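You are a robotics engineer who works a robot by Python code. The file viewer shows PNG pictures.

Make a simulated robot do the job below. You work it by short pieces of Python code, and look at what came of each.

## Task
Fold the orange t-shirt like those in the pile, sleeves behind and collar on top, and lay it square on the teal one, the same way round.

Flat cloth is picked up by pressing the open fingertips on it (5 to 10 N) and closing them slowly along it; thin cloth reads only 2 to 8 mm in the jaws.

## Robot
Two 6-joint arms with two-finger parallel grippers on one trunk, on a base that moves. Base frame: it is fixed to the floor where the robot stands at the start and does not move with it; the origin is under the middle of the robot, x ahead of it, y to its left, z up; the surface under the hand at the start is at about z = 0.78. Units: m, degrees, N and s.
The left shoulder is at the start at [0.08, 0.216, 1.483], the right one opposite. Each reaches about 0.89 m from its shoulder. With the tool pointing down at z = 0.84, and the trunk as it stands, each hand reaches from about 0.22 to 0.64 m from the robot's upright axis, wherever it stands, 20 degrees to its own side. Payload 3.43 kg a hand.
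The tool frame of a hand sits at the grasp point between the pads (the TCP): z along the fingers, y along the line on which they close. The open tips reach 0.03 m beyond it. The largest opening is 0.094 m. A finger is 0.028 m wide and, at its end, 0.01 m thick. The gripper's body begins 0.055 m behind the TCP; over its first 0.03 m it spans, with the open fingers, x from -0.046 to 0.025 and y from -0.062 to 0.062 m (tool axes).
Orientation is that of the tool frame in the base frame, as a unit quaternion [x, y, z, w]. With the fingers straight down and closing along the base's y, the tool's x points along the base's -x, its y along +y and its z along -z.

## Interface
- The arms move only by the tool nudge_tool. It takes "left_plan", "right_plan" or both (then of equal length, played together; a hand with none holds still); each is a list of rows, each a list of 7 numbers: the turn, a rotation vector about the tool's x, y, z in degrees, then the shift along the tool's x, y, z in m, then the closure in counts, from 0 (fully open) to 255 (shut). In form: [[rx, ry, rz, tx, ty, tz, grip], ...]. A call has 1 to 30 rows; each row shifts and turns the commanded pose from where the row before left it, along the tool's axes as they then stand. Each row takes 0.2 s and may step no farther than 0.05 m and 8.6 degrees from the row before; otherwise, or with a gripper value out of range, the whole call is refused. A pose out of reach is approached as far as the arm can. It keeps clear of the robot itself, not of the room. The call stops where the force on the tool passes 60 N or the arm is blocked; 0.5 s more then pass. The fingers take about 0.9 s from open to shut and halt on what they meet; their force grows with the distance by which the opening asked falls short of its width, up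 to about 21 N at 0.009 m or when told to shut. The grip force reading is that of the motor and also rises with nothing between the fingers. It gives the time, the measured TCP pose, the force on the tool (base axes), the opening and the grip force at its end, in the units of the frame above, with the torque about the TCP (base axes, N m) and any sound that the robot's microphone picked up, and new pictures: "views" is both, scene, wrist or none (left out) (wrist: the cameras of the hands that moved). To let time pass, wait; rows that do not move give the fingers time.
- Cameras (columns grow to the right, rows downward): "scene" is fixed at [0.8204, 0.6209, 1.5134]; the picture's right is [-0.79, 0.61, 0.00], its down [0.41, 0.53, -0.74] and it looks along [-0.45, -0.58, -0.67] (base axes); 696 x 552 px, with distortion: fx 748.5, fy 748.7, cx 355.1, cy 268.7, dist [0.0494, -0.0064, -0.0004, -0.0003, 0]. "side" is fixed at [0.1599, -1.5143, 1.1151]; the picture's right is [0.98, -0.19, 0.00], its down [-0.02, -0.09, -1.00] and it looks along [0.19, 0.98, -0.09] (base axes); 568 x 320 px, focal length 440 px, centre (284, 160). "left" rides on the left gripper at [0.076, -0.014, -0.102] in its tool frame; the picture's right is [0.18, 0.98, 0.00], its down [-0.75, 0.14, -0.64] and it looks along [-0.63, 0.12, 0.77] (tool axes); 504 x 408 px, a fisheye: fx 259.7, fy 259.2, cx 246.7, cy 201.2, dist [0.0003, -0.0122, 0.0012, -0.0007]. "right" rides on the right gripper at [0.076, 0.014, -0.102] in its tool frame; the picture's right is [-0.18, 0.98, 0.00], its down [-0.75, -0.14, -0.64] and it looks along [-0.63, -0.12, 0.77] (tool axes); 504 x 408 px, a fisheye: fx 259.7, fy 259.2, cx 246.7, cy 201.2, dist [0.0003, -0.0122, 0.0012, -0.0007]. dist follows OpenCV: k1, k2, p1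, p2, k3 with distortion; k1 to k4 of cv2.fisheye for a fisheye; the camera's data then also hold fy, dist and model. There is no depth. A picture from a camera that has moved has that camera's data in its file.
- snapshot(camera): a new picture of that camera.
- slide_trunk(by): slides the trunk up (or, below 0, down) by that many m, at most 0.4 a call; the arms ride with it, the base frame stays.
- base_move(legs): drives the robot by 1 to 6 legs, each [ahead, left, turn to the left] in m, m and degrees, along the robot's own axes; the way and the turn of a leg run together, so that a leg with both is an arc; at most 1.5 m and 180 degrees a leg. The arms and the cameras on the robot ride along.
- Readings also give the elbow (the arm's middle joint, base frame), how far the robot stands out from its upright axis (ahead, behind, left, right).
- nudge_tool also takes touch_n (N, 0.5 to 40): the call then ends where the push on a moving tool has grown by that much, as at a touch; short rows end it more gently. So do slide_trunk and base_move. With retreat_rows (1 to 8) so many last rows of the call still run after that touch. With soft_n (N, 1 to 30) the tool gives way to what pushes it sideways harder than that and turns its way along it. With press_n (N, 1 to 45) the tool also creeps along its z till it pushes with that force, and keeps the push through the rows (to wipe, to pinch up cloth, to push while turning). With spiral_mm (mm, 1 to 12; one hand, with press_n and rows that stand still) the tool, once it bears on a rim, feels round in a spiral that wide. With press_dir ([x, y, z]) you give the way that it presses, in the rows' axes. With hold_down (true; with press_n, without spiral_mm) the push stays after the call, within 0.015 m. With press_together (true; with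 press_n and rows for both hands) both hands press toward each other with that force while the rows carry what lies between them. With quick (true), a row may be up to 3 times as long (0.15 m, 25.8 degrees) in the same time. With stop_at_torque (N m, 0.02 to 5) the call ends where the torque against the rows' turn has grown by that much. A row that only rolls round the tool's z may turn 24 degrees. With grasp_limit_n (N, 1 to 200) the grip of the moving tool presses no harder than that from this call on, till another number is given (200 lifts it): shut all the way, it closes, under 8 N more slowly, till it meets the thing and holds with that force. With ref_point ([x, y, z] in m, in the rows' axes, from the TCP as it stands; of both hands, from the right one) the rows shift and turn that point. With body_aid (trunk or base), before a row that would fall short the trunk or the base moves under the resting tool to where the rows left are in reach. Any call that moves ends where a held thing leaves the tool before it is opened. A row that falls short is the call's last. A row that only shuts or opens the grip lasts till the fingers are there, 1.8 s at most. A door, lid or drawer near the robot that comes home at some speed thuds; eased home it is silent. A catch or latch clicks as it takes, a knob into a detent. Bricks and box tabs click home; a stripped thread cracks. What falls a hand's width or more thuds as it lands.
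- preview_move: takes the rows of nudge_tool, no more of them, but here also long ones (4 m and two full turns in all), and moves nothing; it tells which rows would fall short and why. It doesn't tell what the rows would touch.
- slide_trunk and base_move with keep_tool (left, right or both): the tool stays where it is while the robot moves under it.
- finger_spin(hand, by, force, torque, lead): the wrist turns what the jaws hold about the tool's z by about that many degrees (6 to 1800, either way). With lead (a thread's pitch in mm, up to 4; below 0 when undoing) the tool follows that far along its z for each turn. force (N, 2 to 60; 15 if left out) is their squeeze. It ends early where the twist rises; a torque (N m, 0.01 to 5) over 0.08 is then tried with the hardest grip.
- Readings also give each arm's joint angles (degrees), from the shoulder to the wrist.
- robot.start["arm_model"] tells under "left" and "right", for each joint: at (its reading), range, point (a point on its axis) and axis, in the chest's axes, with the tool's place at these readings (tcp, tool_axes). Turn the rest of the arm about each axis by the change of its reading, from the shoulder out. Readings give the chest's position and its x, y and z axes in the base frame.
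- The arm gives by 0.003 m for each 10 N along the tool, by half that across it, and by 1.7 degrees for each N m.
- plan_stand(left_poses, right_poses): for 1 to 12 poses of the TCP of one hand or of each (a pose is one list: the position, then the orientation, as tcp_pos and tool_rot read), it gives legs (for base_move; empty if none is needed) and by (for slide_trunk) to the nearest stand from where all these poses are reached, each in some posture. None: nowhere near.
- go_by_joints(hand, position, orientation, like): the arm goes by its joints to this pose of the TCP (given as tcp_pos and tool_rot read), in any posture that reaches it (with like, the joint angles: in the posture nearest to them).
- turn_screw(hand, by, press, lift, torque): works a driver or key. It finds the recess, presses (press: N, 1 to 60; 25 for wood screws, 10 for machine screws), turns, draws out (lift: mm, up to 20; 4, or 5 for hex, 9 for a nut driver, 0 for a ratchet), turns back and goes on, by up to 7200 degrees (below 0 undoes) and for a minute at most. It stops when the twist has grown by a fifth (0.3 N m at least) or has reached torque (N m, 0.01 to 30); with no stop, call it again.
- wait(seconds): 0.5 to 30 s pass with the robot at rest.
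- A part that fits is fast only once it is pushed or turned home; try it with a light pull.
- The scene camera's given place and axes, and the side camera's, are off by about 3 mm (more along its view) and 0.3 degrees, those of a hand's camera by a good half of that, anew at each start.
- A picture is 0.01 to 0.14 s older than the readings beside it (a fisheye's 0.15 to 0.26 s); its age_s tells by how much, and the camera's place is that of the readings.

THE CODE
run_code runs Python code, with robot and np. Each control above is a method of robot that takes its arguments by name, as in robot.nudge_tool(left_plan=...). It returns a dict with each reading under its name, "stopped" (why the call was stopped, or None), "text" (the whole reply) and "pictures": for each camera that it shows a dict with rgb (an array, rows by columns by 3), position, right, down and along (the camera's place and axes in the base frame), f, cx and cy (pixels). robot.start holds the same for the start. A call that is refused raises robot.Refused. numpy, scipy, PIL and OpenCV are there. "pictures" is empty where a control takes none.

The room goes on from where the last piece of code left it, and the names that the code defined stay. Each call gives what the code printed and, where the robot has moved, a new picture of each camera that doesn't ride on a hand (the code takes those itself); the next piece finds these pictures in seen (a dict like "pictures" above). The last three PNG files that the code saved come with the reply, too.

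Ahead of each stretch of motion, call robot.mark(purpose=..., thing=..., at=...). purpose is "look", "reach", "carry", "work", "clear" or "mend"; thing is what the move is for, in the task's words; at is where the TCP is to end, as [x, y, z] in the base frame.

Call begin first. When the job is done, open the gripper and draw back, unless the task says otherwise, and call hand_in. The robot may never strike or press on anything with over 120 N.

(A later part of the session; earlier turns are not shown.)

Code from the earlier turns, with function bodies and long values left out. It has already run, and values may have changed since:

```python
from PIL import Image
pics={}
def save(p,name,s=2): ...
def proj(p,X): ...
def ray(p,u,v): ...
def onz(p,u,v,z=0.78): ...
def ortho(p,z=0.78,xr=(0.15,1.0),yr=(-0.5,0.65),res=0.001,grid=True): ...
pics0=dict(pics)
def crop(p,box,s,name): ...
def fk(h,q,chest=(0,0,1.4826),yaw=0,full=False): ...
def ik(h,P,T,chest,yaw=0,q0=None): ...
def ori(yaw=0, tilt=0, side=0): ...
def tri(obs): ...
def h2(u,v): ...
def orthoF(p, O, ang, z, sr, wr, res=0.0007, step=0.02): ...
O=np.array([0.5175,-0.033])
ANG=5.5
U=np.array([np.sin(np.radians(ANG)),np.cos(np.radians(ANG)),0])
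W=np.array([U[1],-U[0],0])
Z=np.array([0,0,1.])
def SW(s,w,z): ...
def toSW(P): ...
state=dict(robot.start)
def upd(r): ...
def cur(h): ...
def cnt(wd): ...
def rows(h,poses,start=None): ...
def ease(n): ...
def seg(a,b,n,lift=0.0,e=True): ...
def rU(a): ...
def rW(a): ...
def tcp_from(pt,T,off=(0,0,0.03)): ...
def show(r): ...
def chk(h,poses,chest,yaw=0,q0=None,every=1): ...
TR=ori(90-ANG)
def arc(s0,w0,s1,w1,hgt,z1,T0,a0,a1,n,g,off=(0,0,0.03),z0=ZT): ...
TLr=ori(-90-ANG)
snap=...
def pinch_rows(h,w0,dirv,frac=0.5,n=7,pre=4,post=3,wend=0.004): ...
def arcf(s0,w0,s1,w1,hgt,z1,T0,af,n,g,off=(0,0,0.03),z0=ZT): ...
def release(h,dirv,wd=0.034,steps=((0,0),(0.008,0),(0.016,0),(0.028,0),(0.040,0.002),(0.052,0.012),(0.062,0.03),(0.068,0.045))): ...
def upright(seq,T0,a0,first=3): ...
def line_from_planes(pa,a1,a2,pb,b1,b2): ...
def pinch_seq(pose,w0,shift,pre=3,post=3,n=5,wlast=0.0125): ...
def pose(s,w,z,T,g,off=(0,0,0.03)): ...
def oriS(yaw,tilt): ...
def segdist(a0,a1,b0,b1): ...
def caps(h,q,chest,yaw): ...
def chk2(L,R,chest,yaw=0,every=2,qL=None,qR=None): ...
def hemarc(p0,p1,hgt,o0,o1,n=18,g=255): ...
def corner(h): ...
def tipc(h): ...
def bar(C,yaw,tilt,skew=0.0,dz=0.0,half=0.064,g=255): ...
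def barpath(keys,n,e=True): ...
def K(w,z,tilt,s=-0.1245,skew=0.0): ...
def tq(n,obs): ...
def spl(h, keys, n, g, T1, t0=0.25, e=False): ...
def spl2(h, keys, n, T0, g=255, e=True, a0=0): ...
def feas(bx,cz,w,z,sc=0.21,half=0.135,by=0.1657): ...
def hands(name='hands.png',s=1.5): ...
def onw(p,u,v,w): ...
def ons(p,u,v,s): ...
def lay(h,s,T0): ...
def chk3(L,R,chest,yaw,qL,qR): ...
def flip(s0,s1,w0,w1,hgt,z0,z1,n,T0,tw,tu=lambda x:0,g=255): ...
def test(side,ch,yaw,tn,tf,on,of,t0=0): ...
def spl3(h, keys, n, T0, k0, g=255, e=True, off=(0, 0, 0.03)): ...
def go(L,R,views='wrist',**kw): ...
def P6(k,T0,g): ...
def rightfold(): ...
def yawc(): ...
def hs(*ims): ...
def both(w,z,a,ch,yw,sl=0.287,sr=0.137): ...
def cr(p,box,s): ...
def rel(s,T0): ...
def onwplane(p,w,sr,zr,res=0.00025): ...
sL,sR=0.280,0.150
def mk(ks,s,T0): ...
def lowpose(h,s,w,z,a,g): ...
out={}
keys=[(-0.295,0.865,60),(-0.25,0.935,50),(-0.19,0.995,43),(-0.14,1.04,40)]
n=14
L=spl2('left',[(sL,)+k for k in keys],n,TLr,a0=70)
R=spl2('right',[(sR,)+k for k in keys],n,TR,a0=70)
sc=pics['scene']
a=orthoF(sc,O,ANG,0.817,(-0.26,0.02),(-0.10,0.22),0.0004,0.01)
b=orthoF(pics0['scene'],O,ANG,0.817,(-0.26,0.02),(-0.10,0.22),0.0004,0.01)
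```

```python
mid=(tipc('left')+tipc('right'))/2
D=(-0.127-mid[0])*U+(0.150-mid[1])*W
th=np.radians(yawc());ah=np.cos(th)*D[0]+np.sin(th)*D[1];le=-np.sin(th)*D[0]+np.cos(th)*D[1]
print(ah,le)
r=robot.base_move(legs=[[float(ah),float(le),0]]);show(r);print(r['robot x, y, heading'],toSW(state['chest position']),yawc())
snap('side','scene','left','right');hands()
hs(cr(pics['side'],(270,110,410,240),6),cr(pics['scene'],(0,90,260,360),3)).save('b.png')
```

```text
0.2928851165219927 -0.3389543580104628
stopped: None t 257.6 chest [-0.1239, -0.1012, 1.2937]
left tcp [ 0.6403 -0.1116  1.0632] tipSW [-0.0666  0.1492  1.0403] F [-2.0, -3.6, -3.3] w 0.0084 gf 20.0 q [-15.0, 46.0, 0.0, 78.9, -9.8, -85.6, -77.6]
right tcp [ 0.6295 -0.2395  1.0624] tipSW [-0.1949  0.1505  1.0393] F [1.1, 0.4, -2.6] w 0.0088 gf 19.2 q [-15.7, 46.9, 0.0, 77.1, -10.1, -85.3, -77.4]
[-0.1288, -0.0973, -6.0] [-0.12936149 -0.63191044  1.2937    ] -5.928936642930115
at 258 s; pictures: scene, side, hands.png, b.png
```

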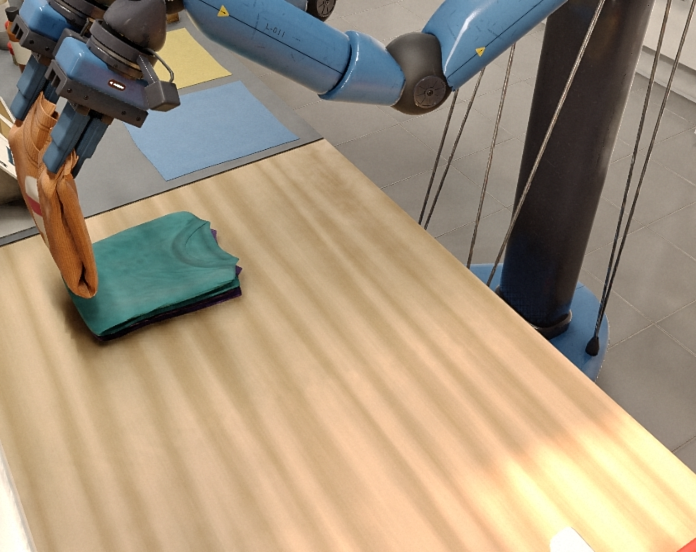

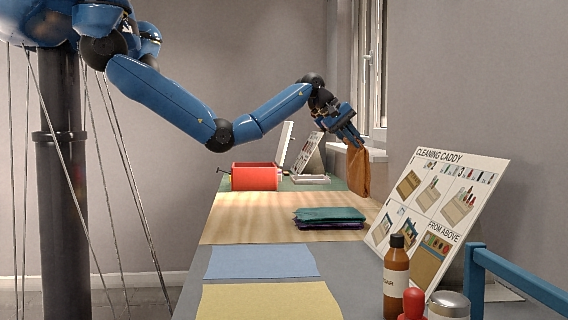

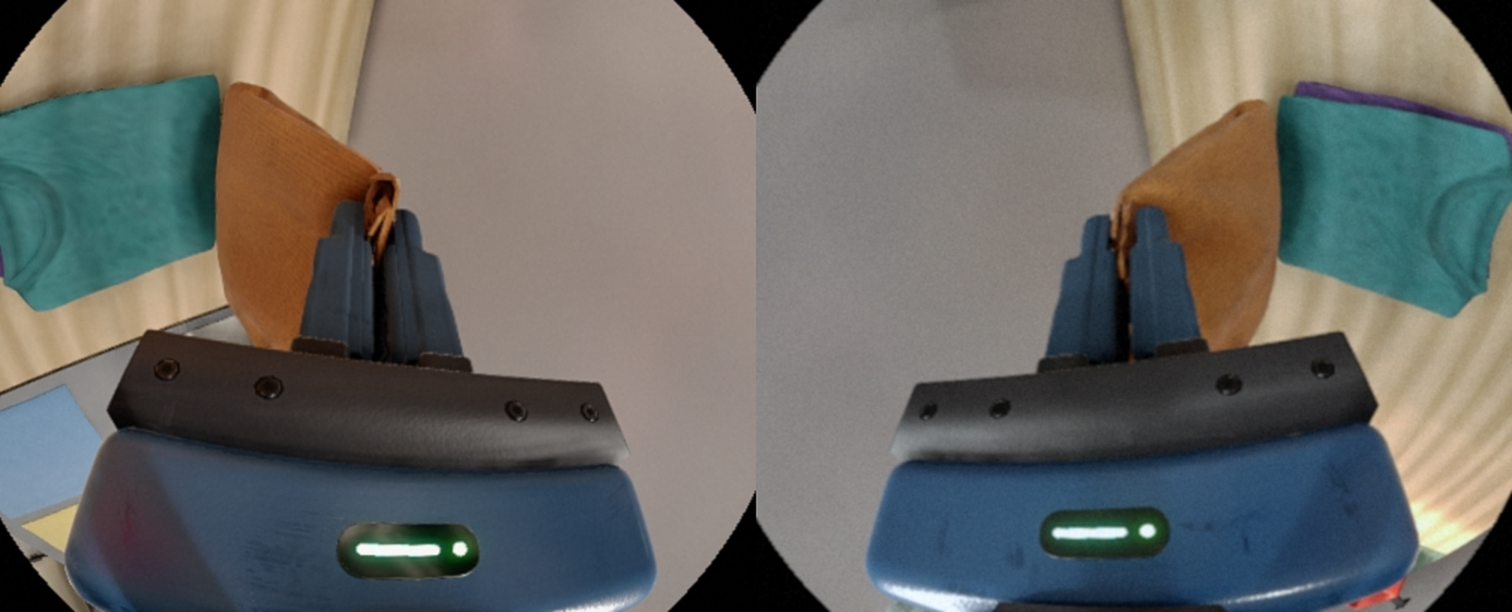

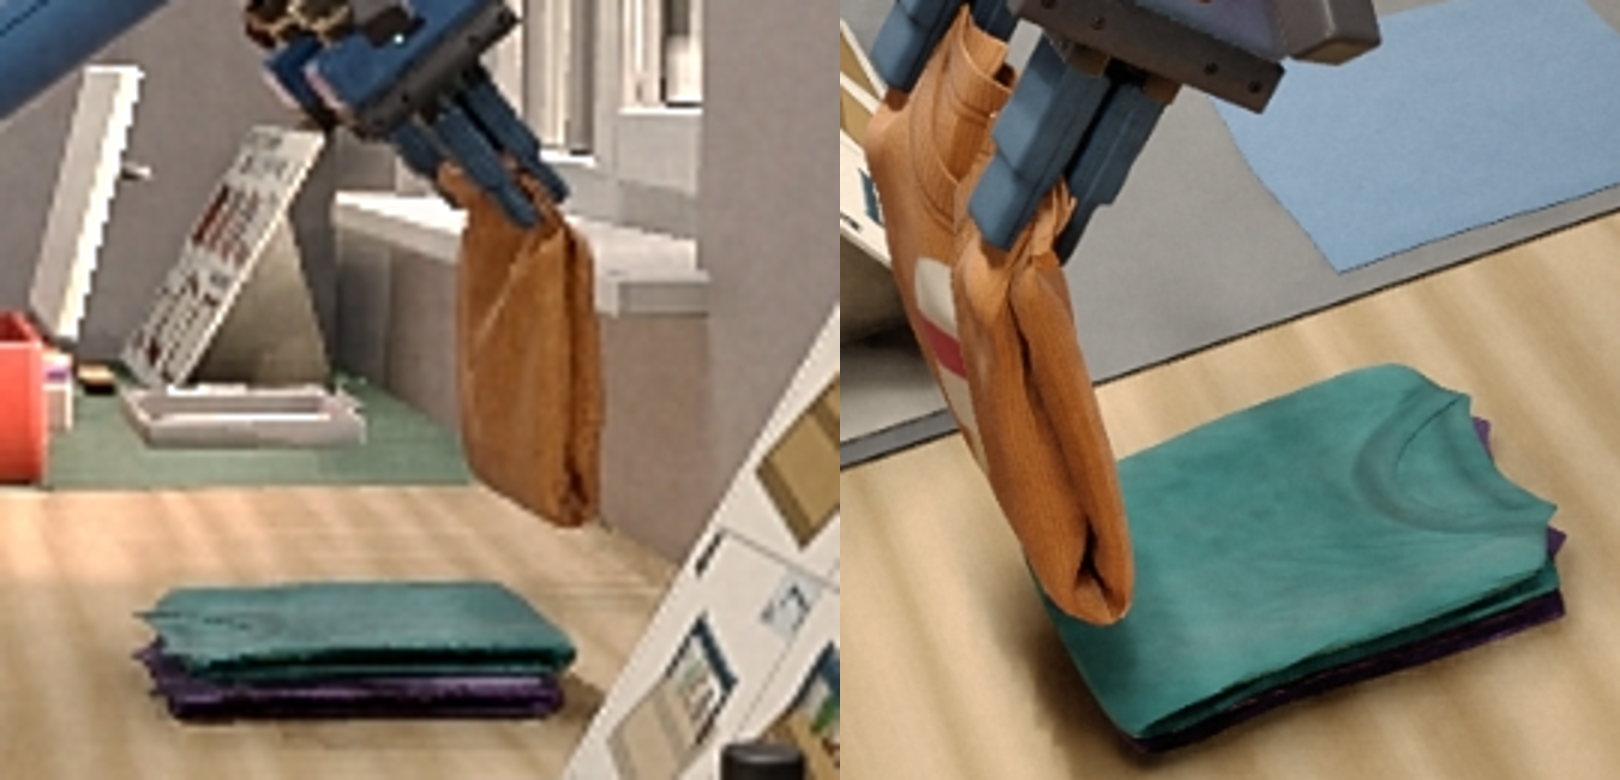

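```python
a=orthoF(pics['left'],O,ANG,0.815,(-0.25,0.01),(-0.08,0.22),0.0004,0.01)
b=orthoF(pics['right'],O,ANG,0.815,(-0.25,0.01),(-0.08,0.22),0.0004,0.01)
hs(a,b).save('a.png')
tq('botL',[(pics['scene'],((1100-840)/3,90+620/3)),(pics['left'],(250/1.5,86/1.5))])
tq('botR',[(pics['side'],(270+570/6,110+522/6)),(pics['right'],((1250-756)/1.5,101/1.5))])
```

```text
botL [-0.036  0.167  0.883] [[-1.0, -0.3], [-1.0, -0.6]]
botR [-0.213  0.162  0.884] [[0.9, -0.3], [2.8, 0.5]]
at 258 s; pictures: a.png
```

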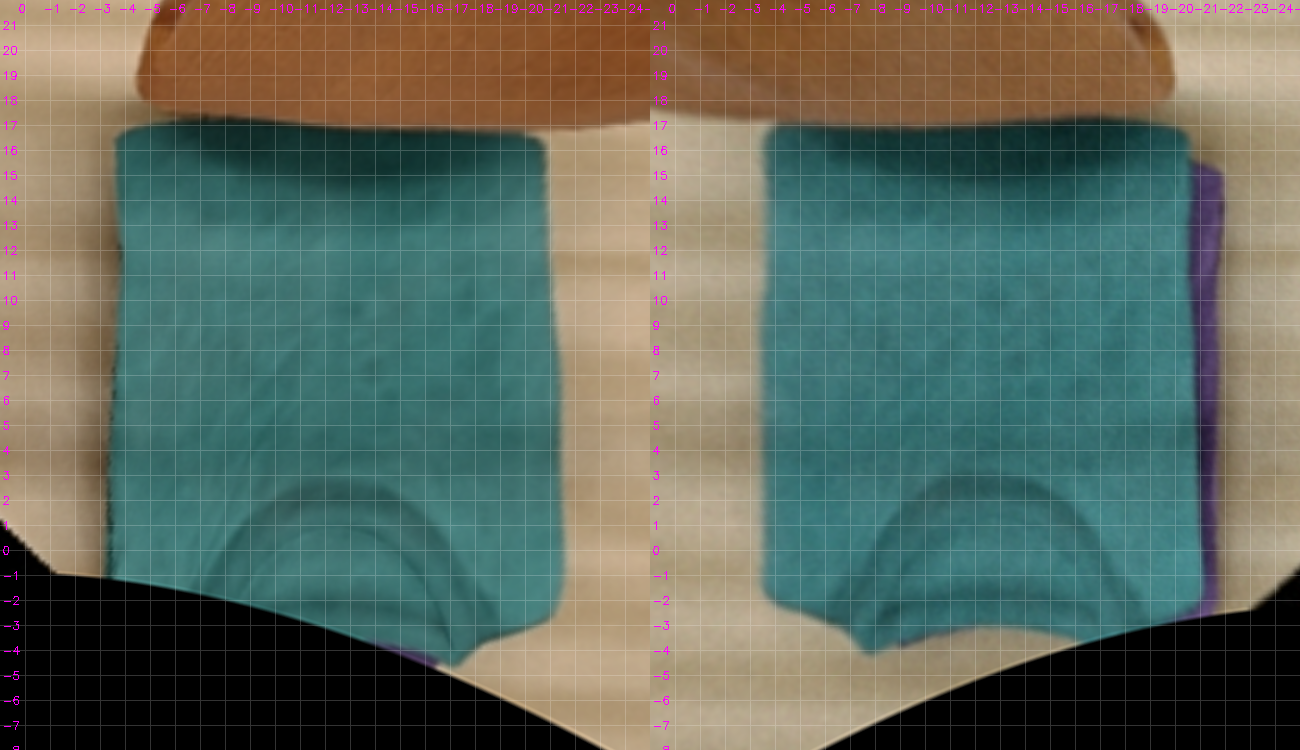

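```python
keys=[(0.153,0.990,40,-0.1285),(0.108,0.948,48,-0.128),(0.055,0.897,59,-0.127),(0.020,0.860,68,-0.126),(0.008,0.841,73,-0.1255)]
n=17
L=spl2('left',[(c+0.0645,w,z,a) for w,z,a,c in keys],n,TLr,a0=40)
R=spl2('right',[(c-0.0645,w,z,a) for w,z,a,c in keys],n,TR,a0=40)
chk2(L,R,state['chest position'],yawc(),8,state['left_joint angles'],state['right_joint angles'])
r=go(L,R)
snap('side','scene','left','right');hands()
hs(cr(pics['side'],(250,170,390,245),6),cr(pics['scene'],(30,170,280,360),3)[:450]).save('b.png')
Image.fromarray(orthoF(pics['scene'],O,ANG,0.835,(-0.26,0.02),(-0.10,0.22),0.0004,0.01)).save('a.png')
```

```text
0 L [-15  46  78 -10 -84 -77] 0 R [-16  46  76 -10 -84 -77] 0 gap 0.023 box box
8 L [-19  17  95 -18 -59 -69] 0 R [-20  18  94 -19 -59 -69] 0 gap 0.023 box box
16 L [-23   1  91 -49 -30 -38] 0 R [-25   2  90 -51 -31 -36] 0 gap 0.023 box box
stopped: None t 261.8 chest [-0.1247, -0.1004, 1.2937]
left tcp [ 0.4907 -0.0915  0.8505] tipSW [-0.0609  0.0076  0.8416] F [-4.6, -3.1, -2.0] w 0.0084 gf 19.8 q [-23.2, 1.4, 0.0, 91.4, -48.3, -30.6, -38.7]
right tcp [ 0.4786 -0.2194  0.8501] tipSW [-0.1893  0.0078  0.8413] F [2.4, 0.3, -1.9] w 0.0088 gf 19.7 q [-25.3, 2.5, 0.0, 89.9, -50.8, -31.4, -36.2]
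at 262 s; pictures: scene, side, hands.png, b.png, a.png
```

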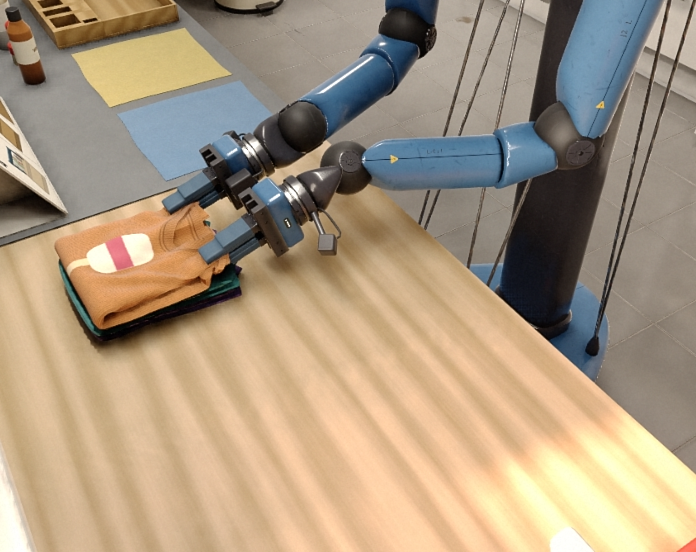

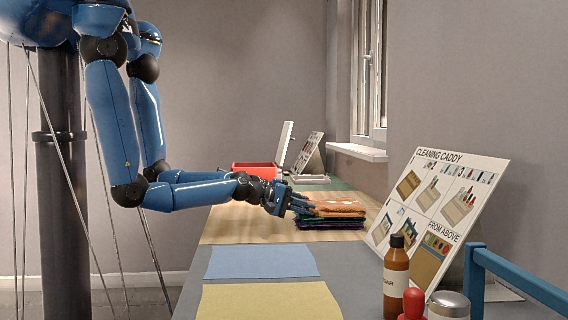

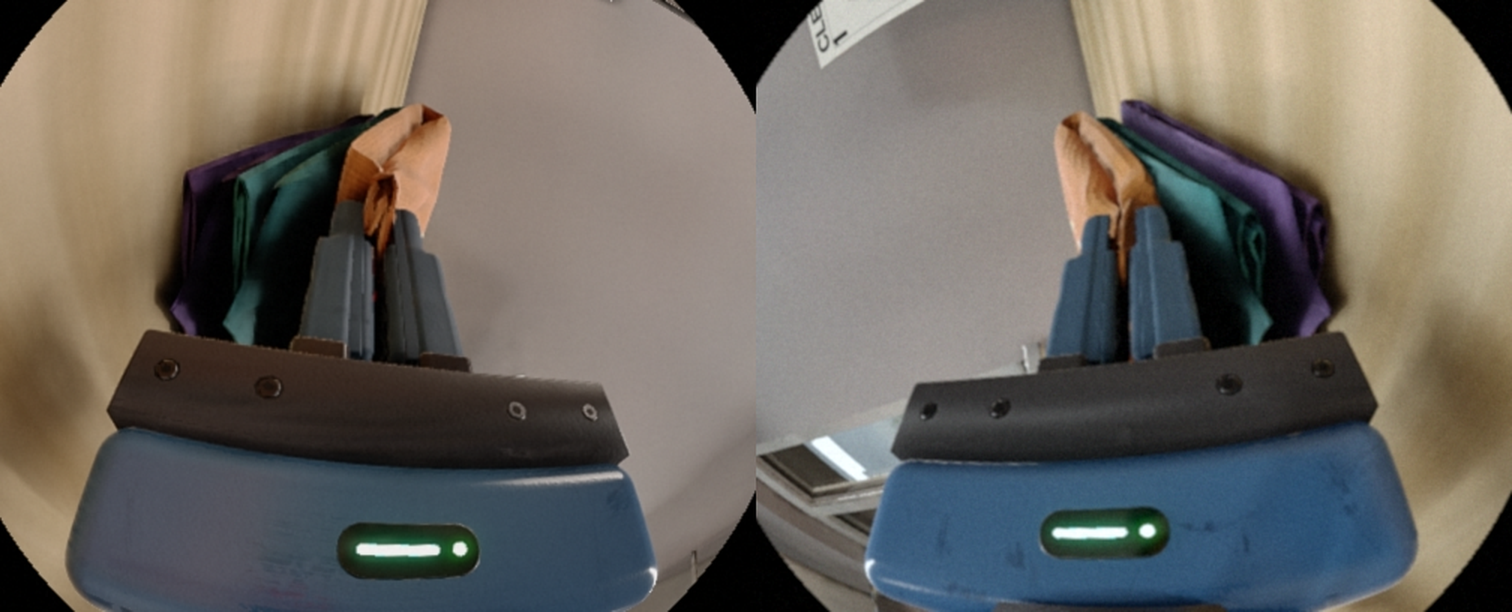

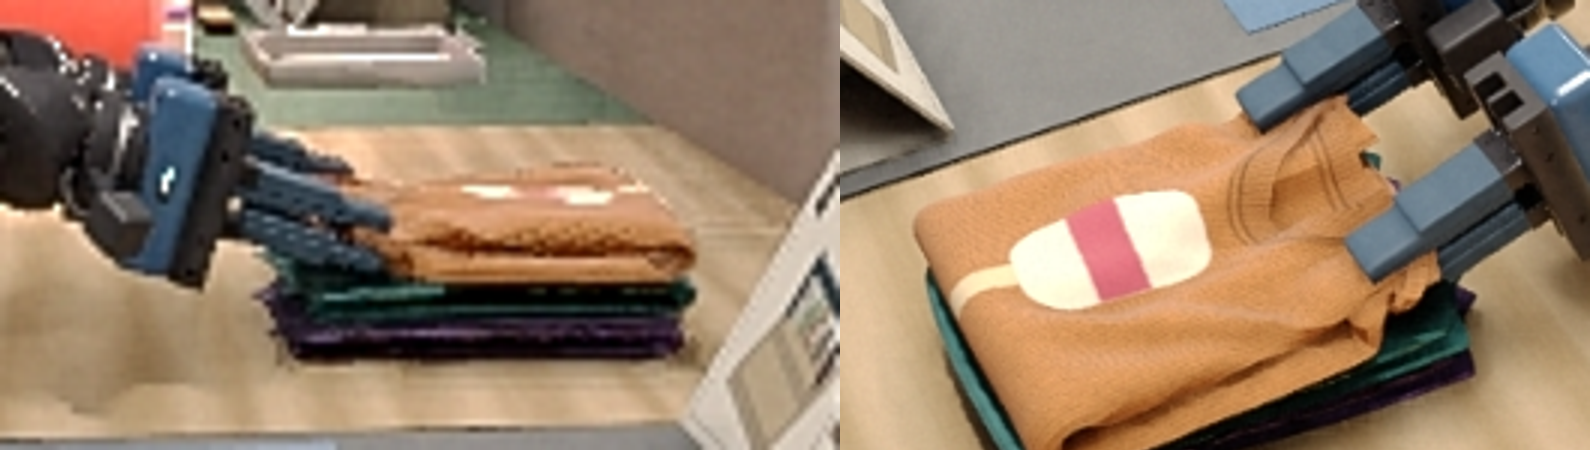

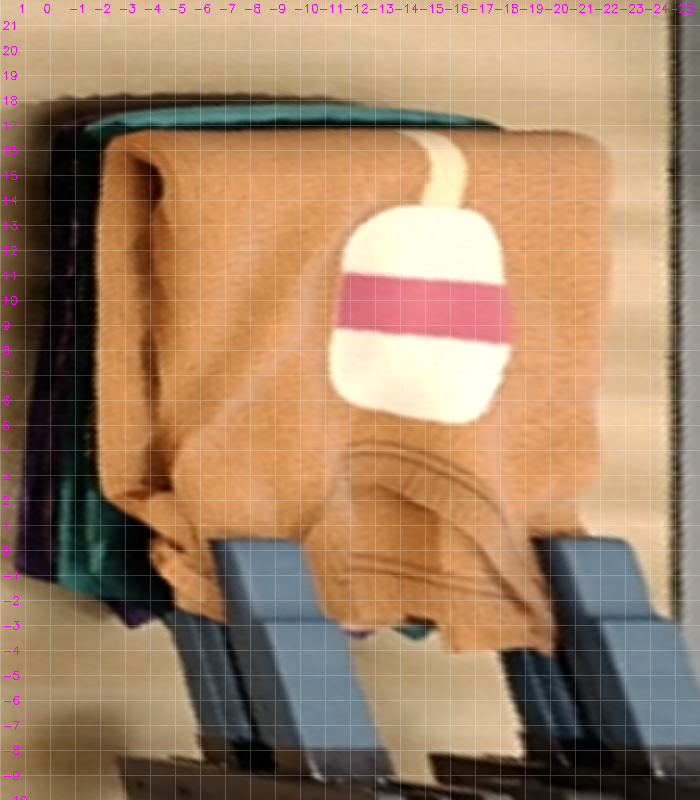

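```python
out={}
for h,s in (('left',-0.0605),('right',-0.1895)):
    T0=TLr if h=='left' else TR
    P=[pose(s,0.005,0.836,rU(74)@T0,255),pose(s,0.002,0.832,rU(75)@T0,255),pose(s,0.001,0.830,rU(75)@T0,255)]
    # the lower pad stays while the upper finger lifts, then it slides out from under the hem
    P+=[lowpose(h,s,w,z,a,g) for w,z,a,g in ((0.000,0.8255,75,0.016),(0.000,0.8255,75,0.026),(0.000,0.8255,74,0.034),(-0.002,0.8255,73,0.036),(-0.010,0.8255,72,0.036),(-0.022,0.826,71,0.036),(-0.036,0.827,70,0.036),(-0.052,0.829,69,0.036),(-0.070,0.834,68,0.036),(-0.088,0.845,66,0.036))]
    out[h]=P
r=go(out['left'][:3],out['right'][:3],views='none')
if r is not None and r['stopped'] is None:
    robot.mark(purpose='clear',thing='folded orange t-shirt on the pile',at=[float(x) for x in out['left'][-1][0]])
    r=go(out['left'][3:],out['right'][3:])
snap('side','scene','left','right');hands()
hs(cr(pics['side'],(250,170,390,245),6),cr(pics['scene'],(30,170,280,360),3)[:450]).save('b.png')
Image.fromarray(orthoF(pics['scene'],O,ANG,0.835,(-0.26,0.02),(-0.10,0.22),0.0004,0.01)).save('a.png')
```

```text
stopped: None t 263.3 chest [-0.1247, -0.1005, 1.2937]
left tcp [ 0.4841 -0.0908  0.8388] tipSW [-0.0606  0.0013  0.8313] F [-3.7, -2.9, 2.0] w 0.0081 gf 19.5 q [-24.0, 0.5, 0.0, 88.7, -59.4, -27.9, -27.2]
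right tcp [ 0.4722 -0.219   0.8393] tipSW [-0.1895  0.0018  0.8317] F [3.7, 0.2, 0.1] w 0.0088 gf 19.0 q [-25.7, 1.5, 0.0, 87.7, -59.8, -28.6, -26.5]
stopped: None t 265.8 chest [-0.1241, -0.1005, 1.2937]
left tcp [ 0.404  -0.0828  0.8721] tipSW [-0.0603 -0.0809  0.8598] F [-6.1, -1.1, -2.6] w 0.0356 gf 0.0 q [-29.5, -9.5, 0.0, 110.9, -39.5, -46.1, -46.9]
right tcp [ 0.3911 -0.2114  0.8717] tipSW [-0.1895 -0.0814  0.8593] F [1.8, 0.2, -4.5] w 0.0363 gf 0.1 q [-31.2, -8.6, 0.0, 110.1, -39.4, -46.5, -47.1]
at 266 s; pictures: scene, side, hands.png, b.png, a.png
```

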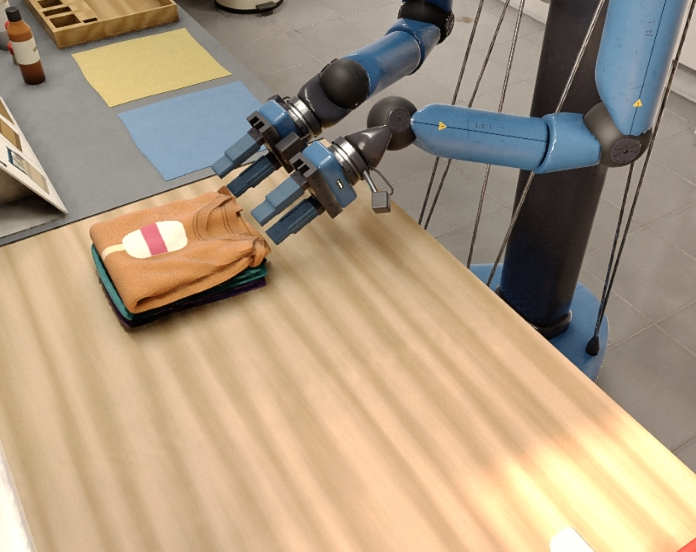

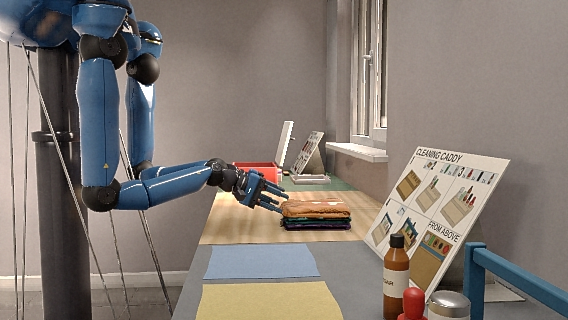

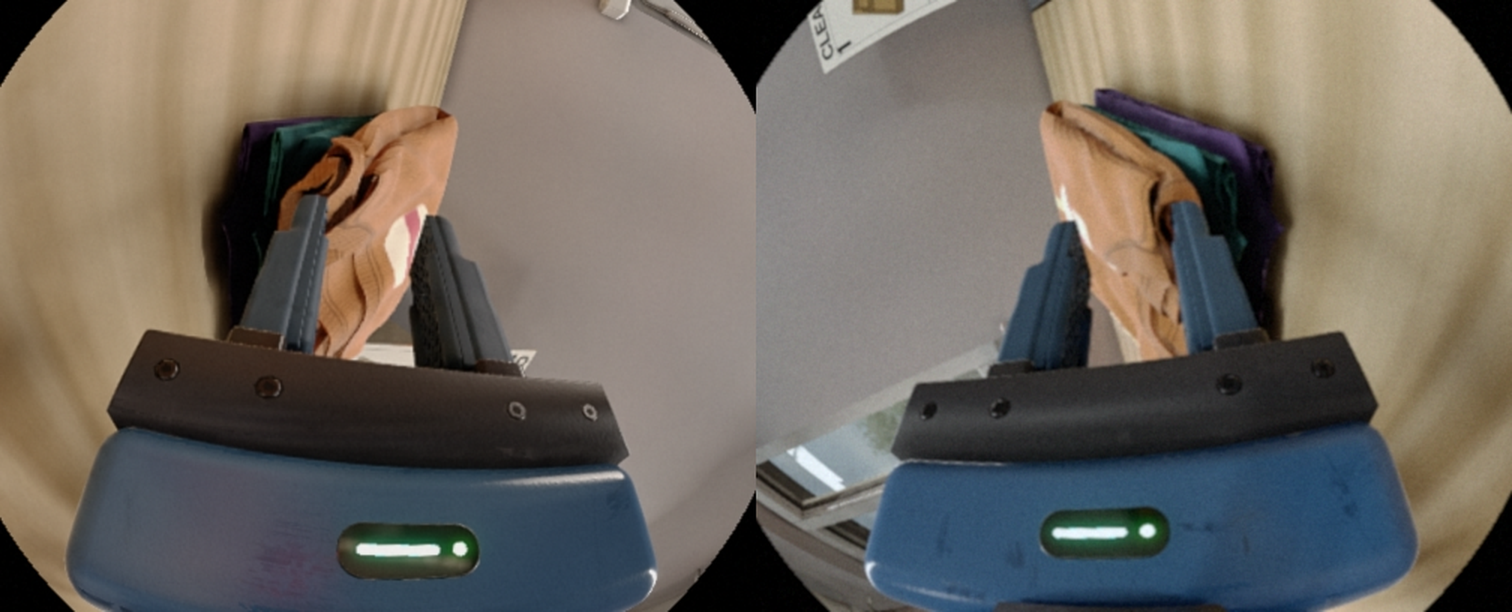

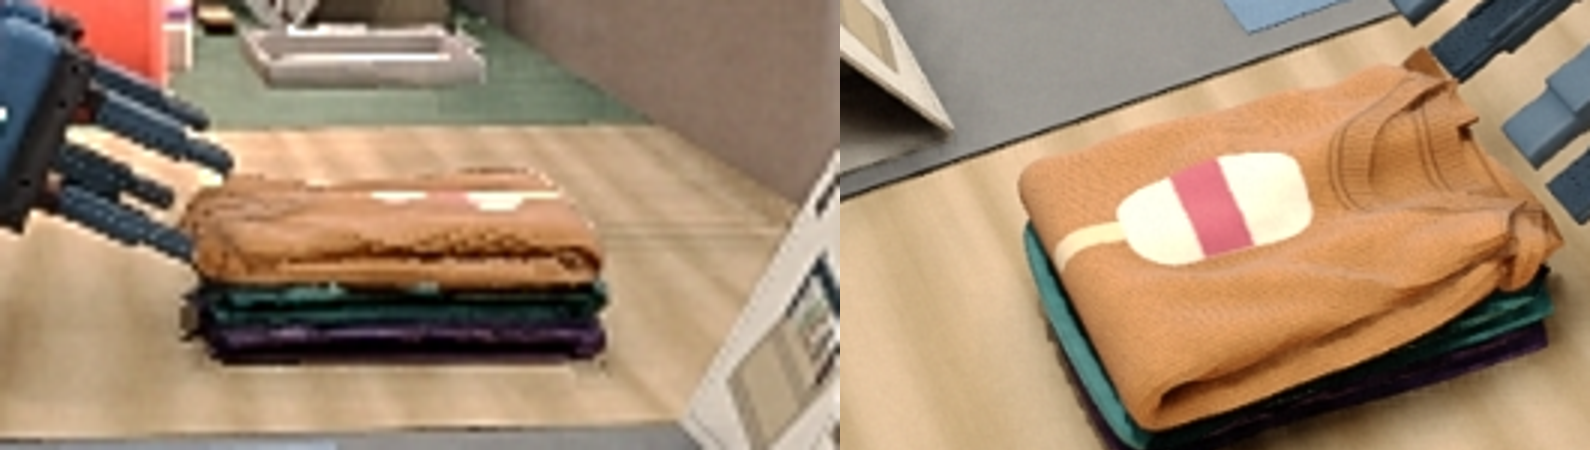

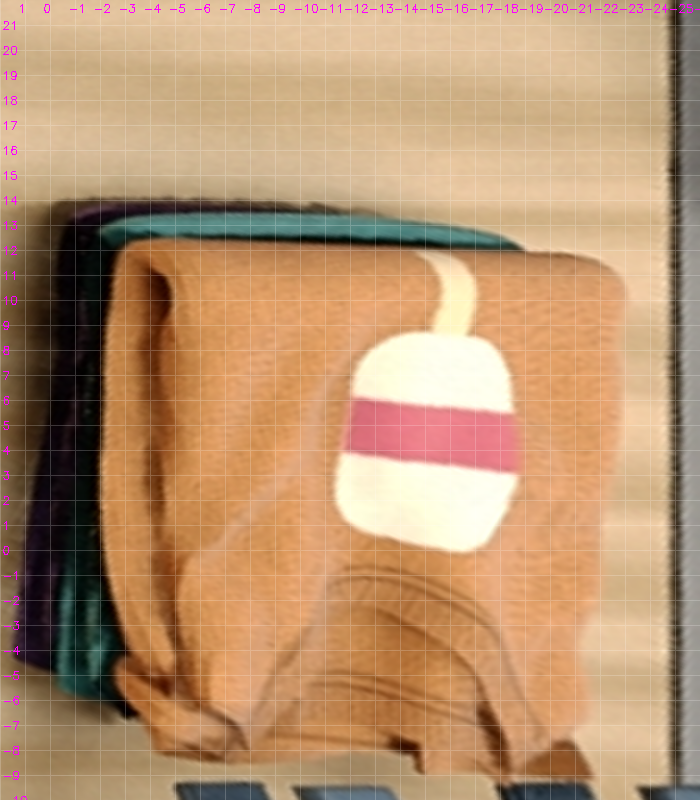

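```python
snap('scene','side')
a=orthoF(pics0['scene'],O,ANG,0.80,(-0.26,0.02),(-0.12,0.20),0.0004,0.01)
b=orthoF(pics['scene'],O,ANG,0.80,(-0.26,0.02),(-0.12,0.20),0.0004,0.01)
hs(a,b).save('a.png')
Image.fromarray(np.vstack([cr(pics0['side'],(270,190,380,240),10),cr(pics['side'],(270,190,380,240),10)])).save('b.png')
crop(pics['scene'],(70,170,300,345),5,'c.png')
```

```text
at 266 s; pictures: a.png, b.png, c.png
```

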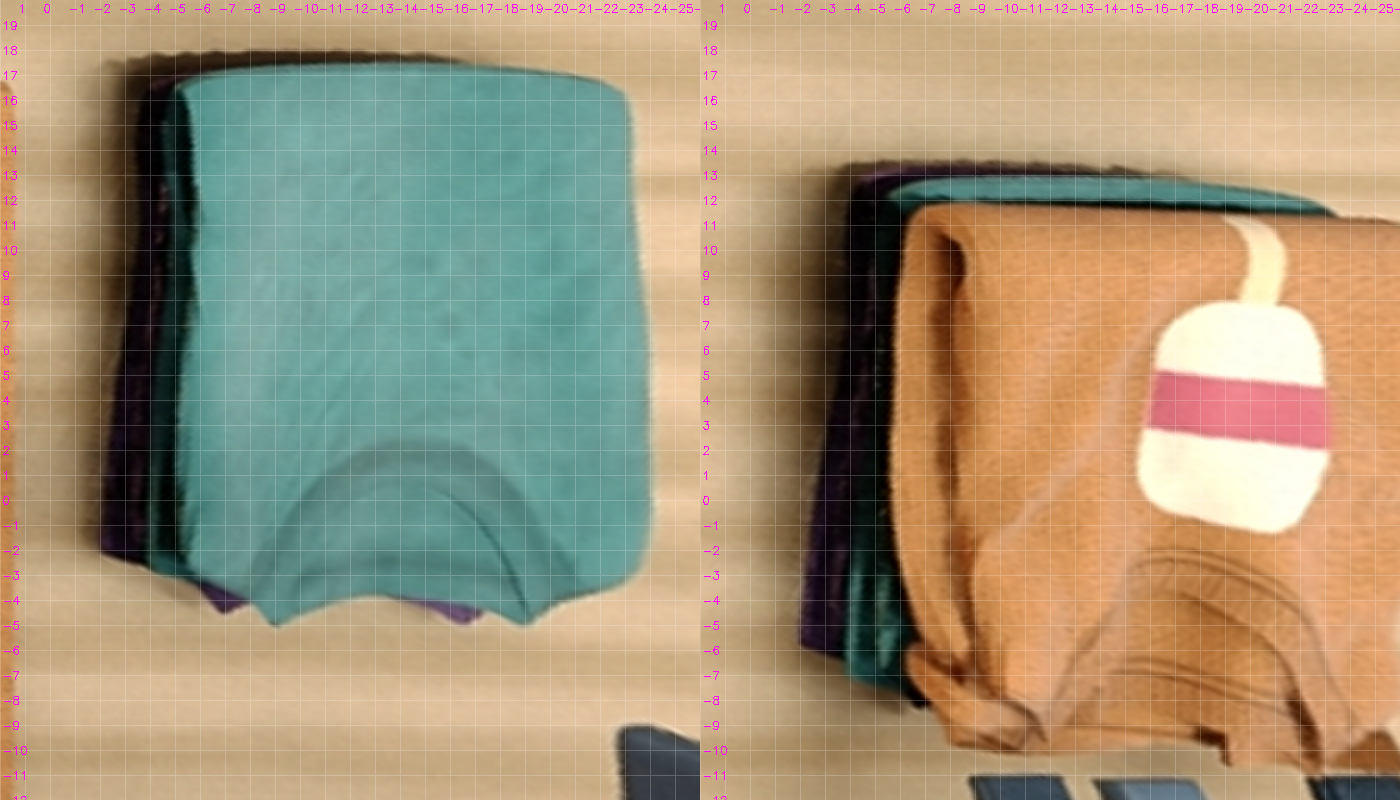

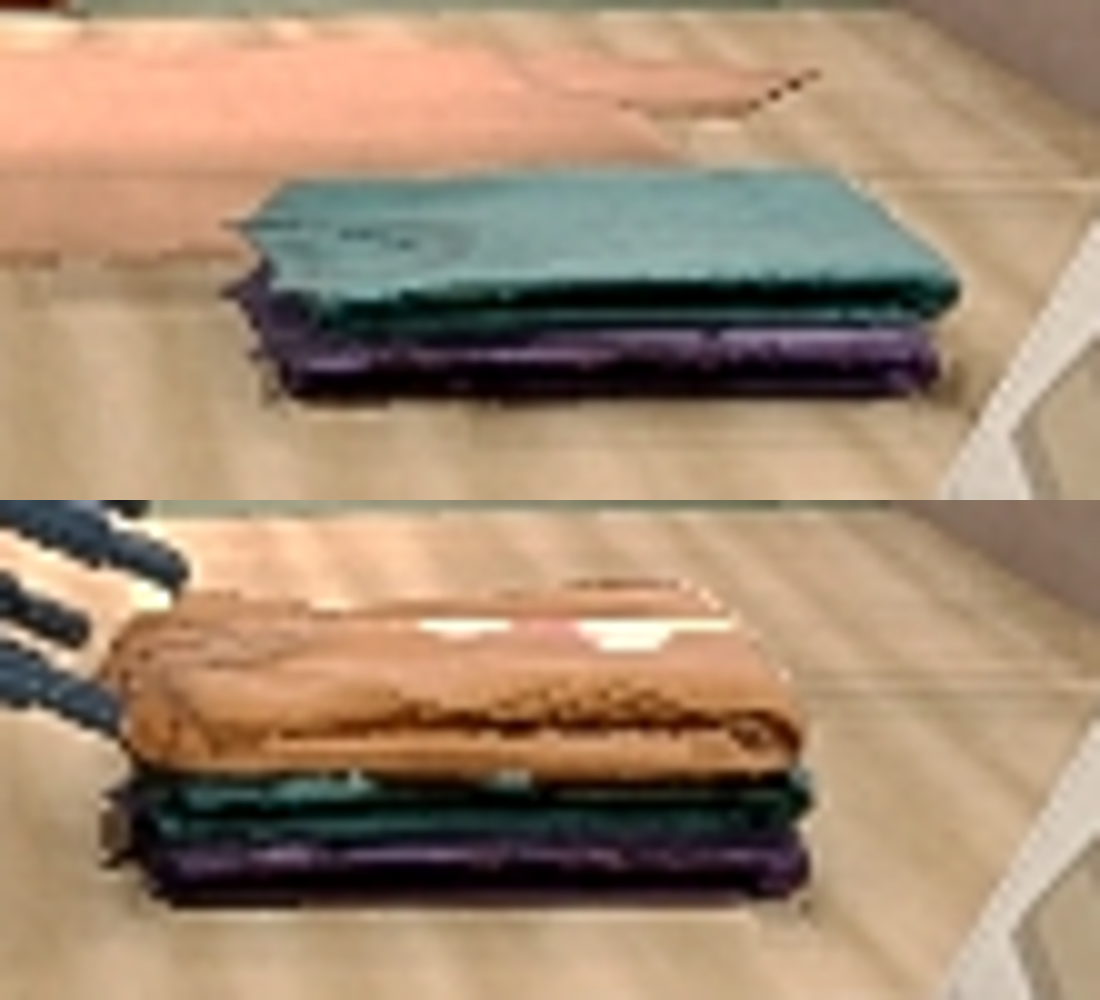

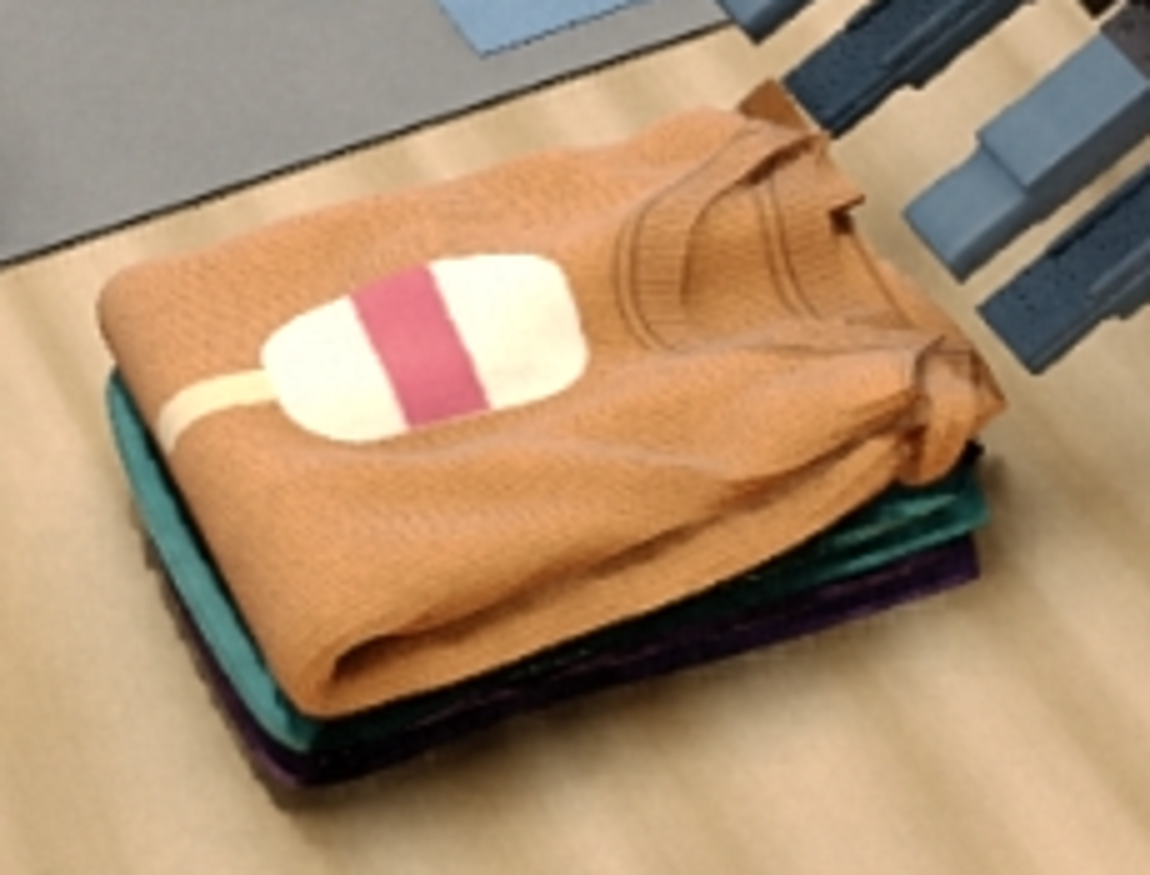

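```python
sl,sr=-0.059,-0.187
ks=[(-0.093,0.855,65,0.024),(-0.104,0.843,63,0.012),(-0.112,0.826,61,0.0),(-0.114,0.810,59,0.0),(-0.112,0.801,58,0.0),(-0.105,0.799,58,0.0),(-0.098,0.799,58,0.0),(-0.092,0.799,58,0.0),(-0.086,0.799,58,0.0),(-0.080,0.799,58,0.0),(-0.076,0.799,58,0.0)]
robot.mark(purpose='mend',thing='the pile (push it back to its place)',at=[float(x) for x in pose(sl,-0.05,0.799,rU(58)@TLr,0)[0]])
p_before=dict(pics)
r=go(mk(ks,sl,TLr),mk(ks,sr,TR))
snap('side','scene','left','right');hands()
Image.fromarray(np.vstack([cr(p_before['side'],(260,190,380,240),9),cr(pics['side'],(260,190,380,240),9)])).save('b.png')
a=orthoF(p_before['scene'],O,ANG,0.80,(-0.28,0.0),(-0.12,0.20),0.0004,0.01)
b=orthoF(pics['scene'],O,ANG,0.80,(-0.28,0.0),(-0.12,0.20),0.0004,0.01)
hs(a,b).save('a.png')
```

```text
stopped: None t 268.4 chest [-0.1254, -0.1003, 1.2937]
left tcp [ 0.4102 -0.0821  0.8157] tipSW [-0.0593 -0.0766  0.7998] F [-4.7, -3.8, -1.8] w 0.0 gf 16.4 q [-27.3, -7.1, 0.0, 102.8, -33.3, -45.8, -50.1]
right tcp [ 0.3981 -0.2094  0.8172] tipSW [-0.1871 -0.0765  0.8014] F [-1.2, -0.4, 0.6] w 0.0 gf 15.8 q [-30.0, -5.7, 0.0, 101.5, -35.2, -47.2, -47.4]
at 268 s; pictures: scene, side, hands.png, b.png, a.png
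```

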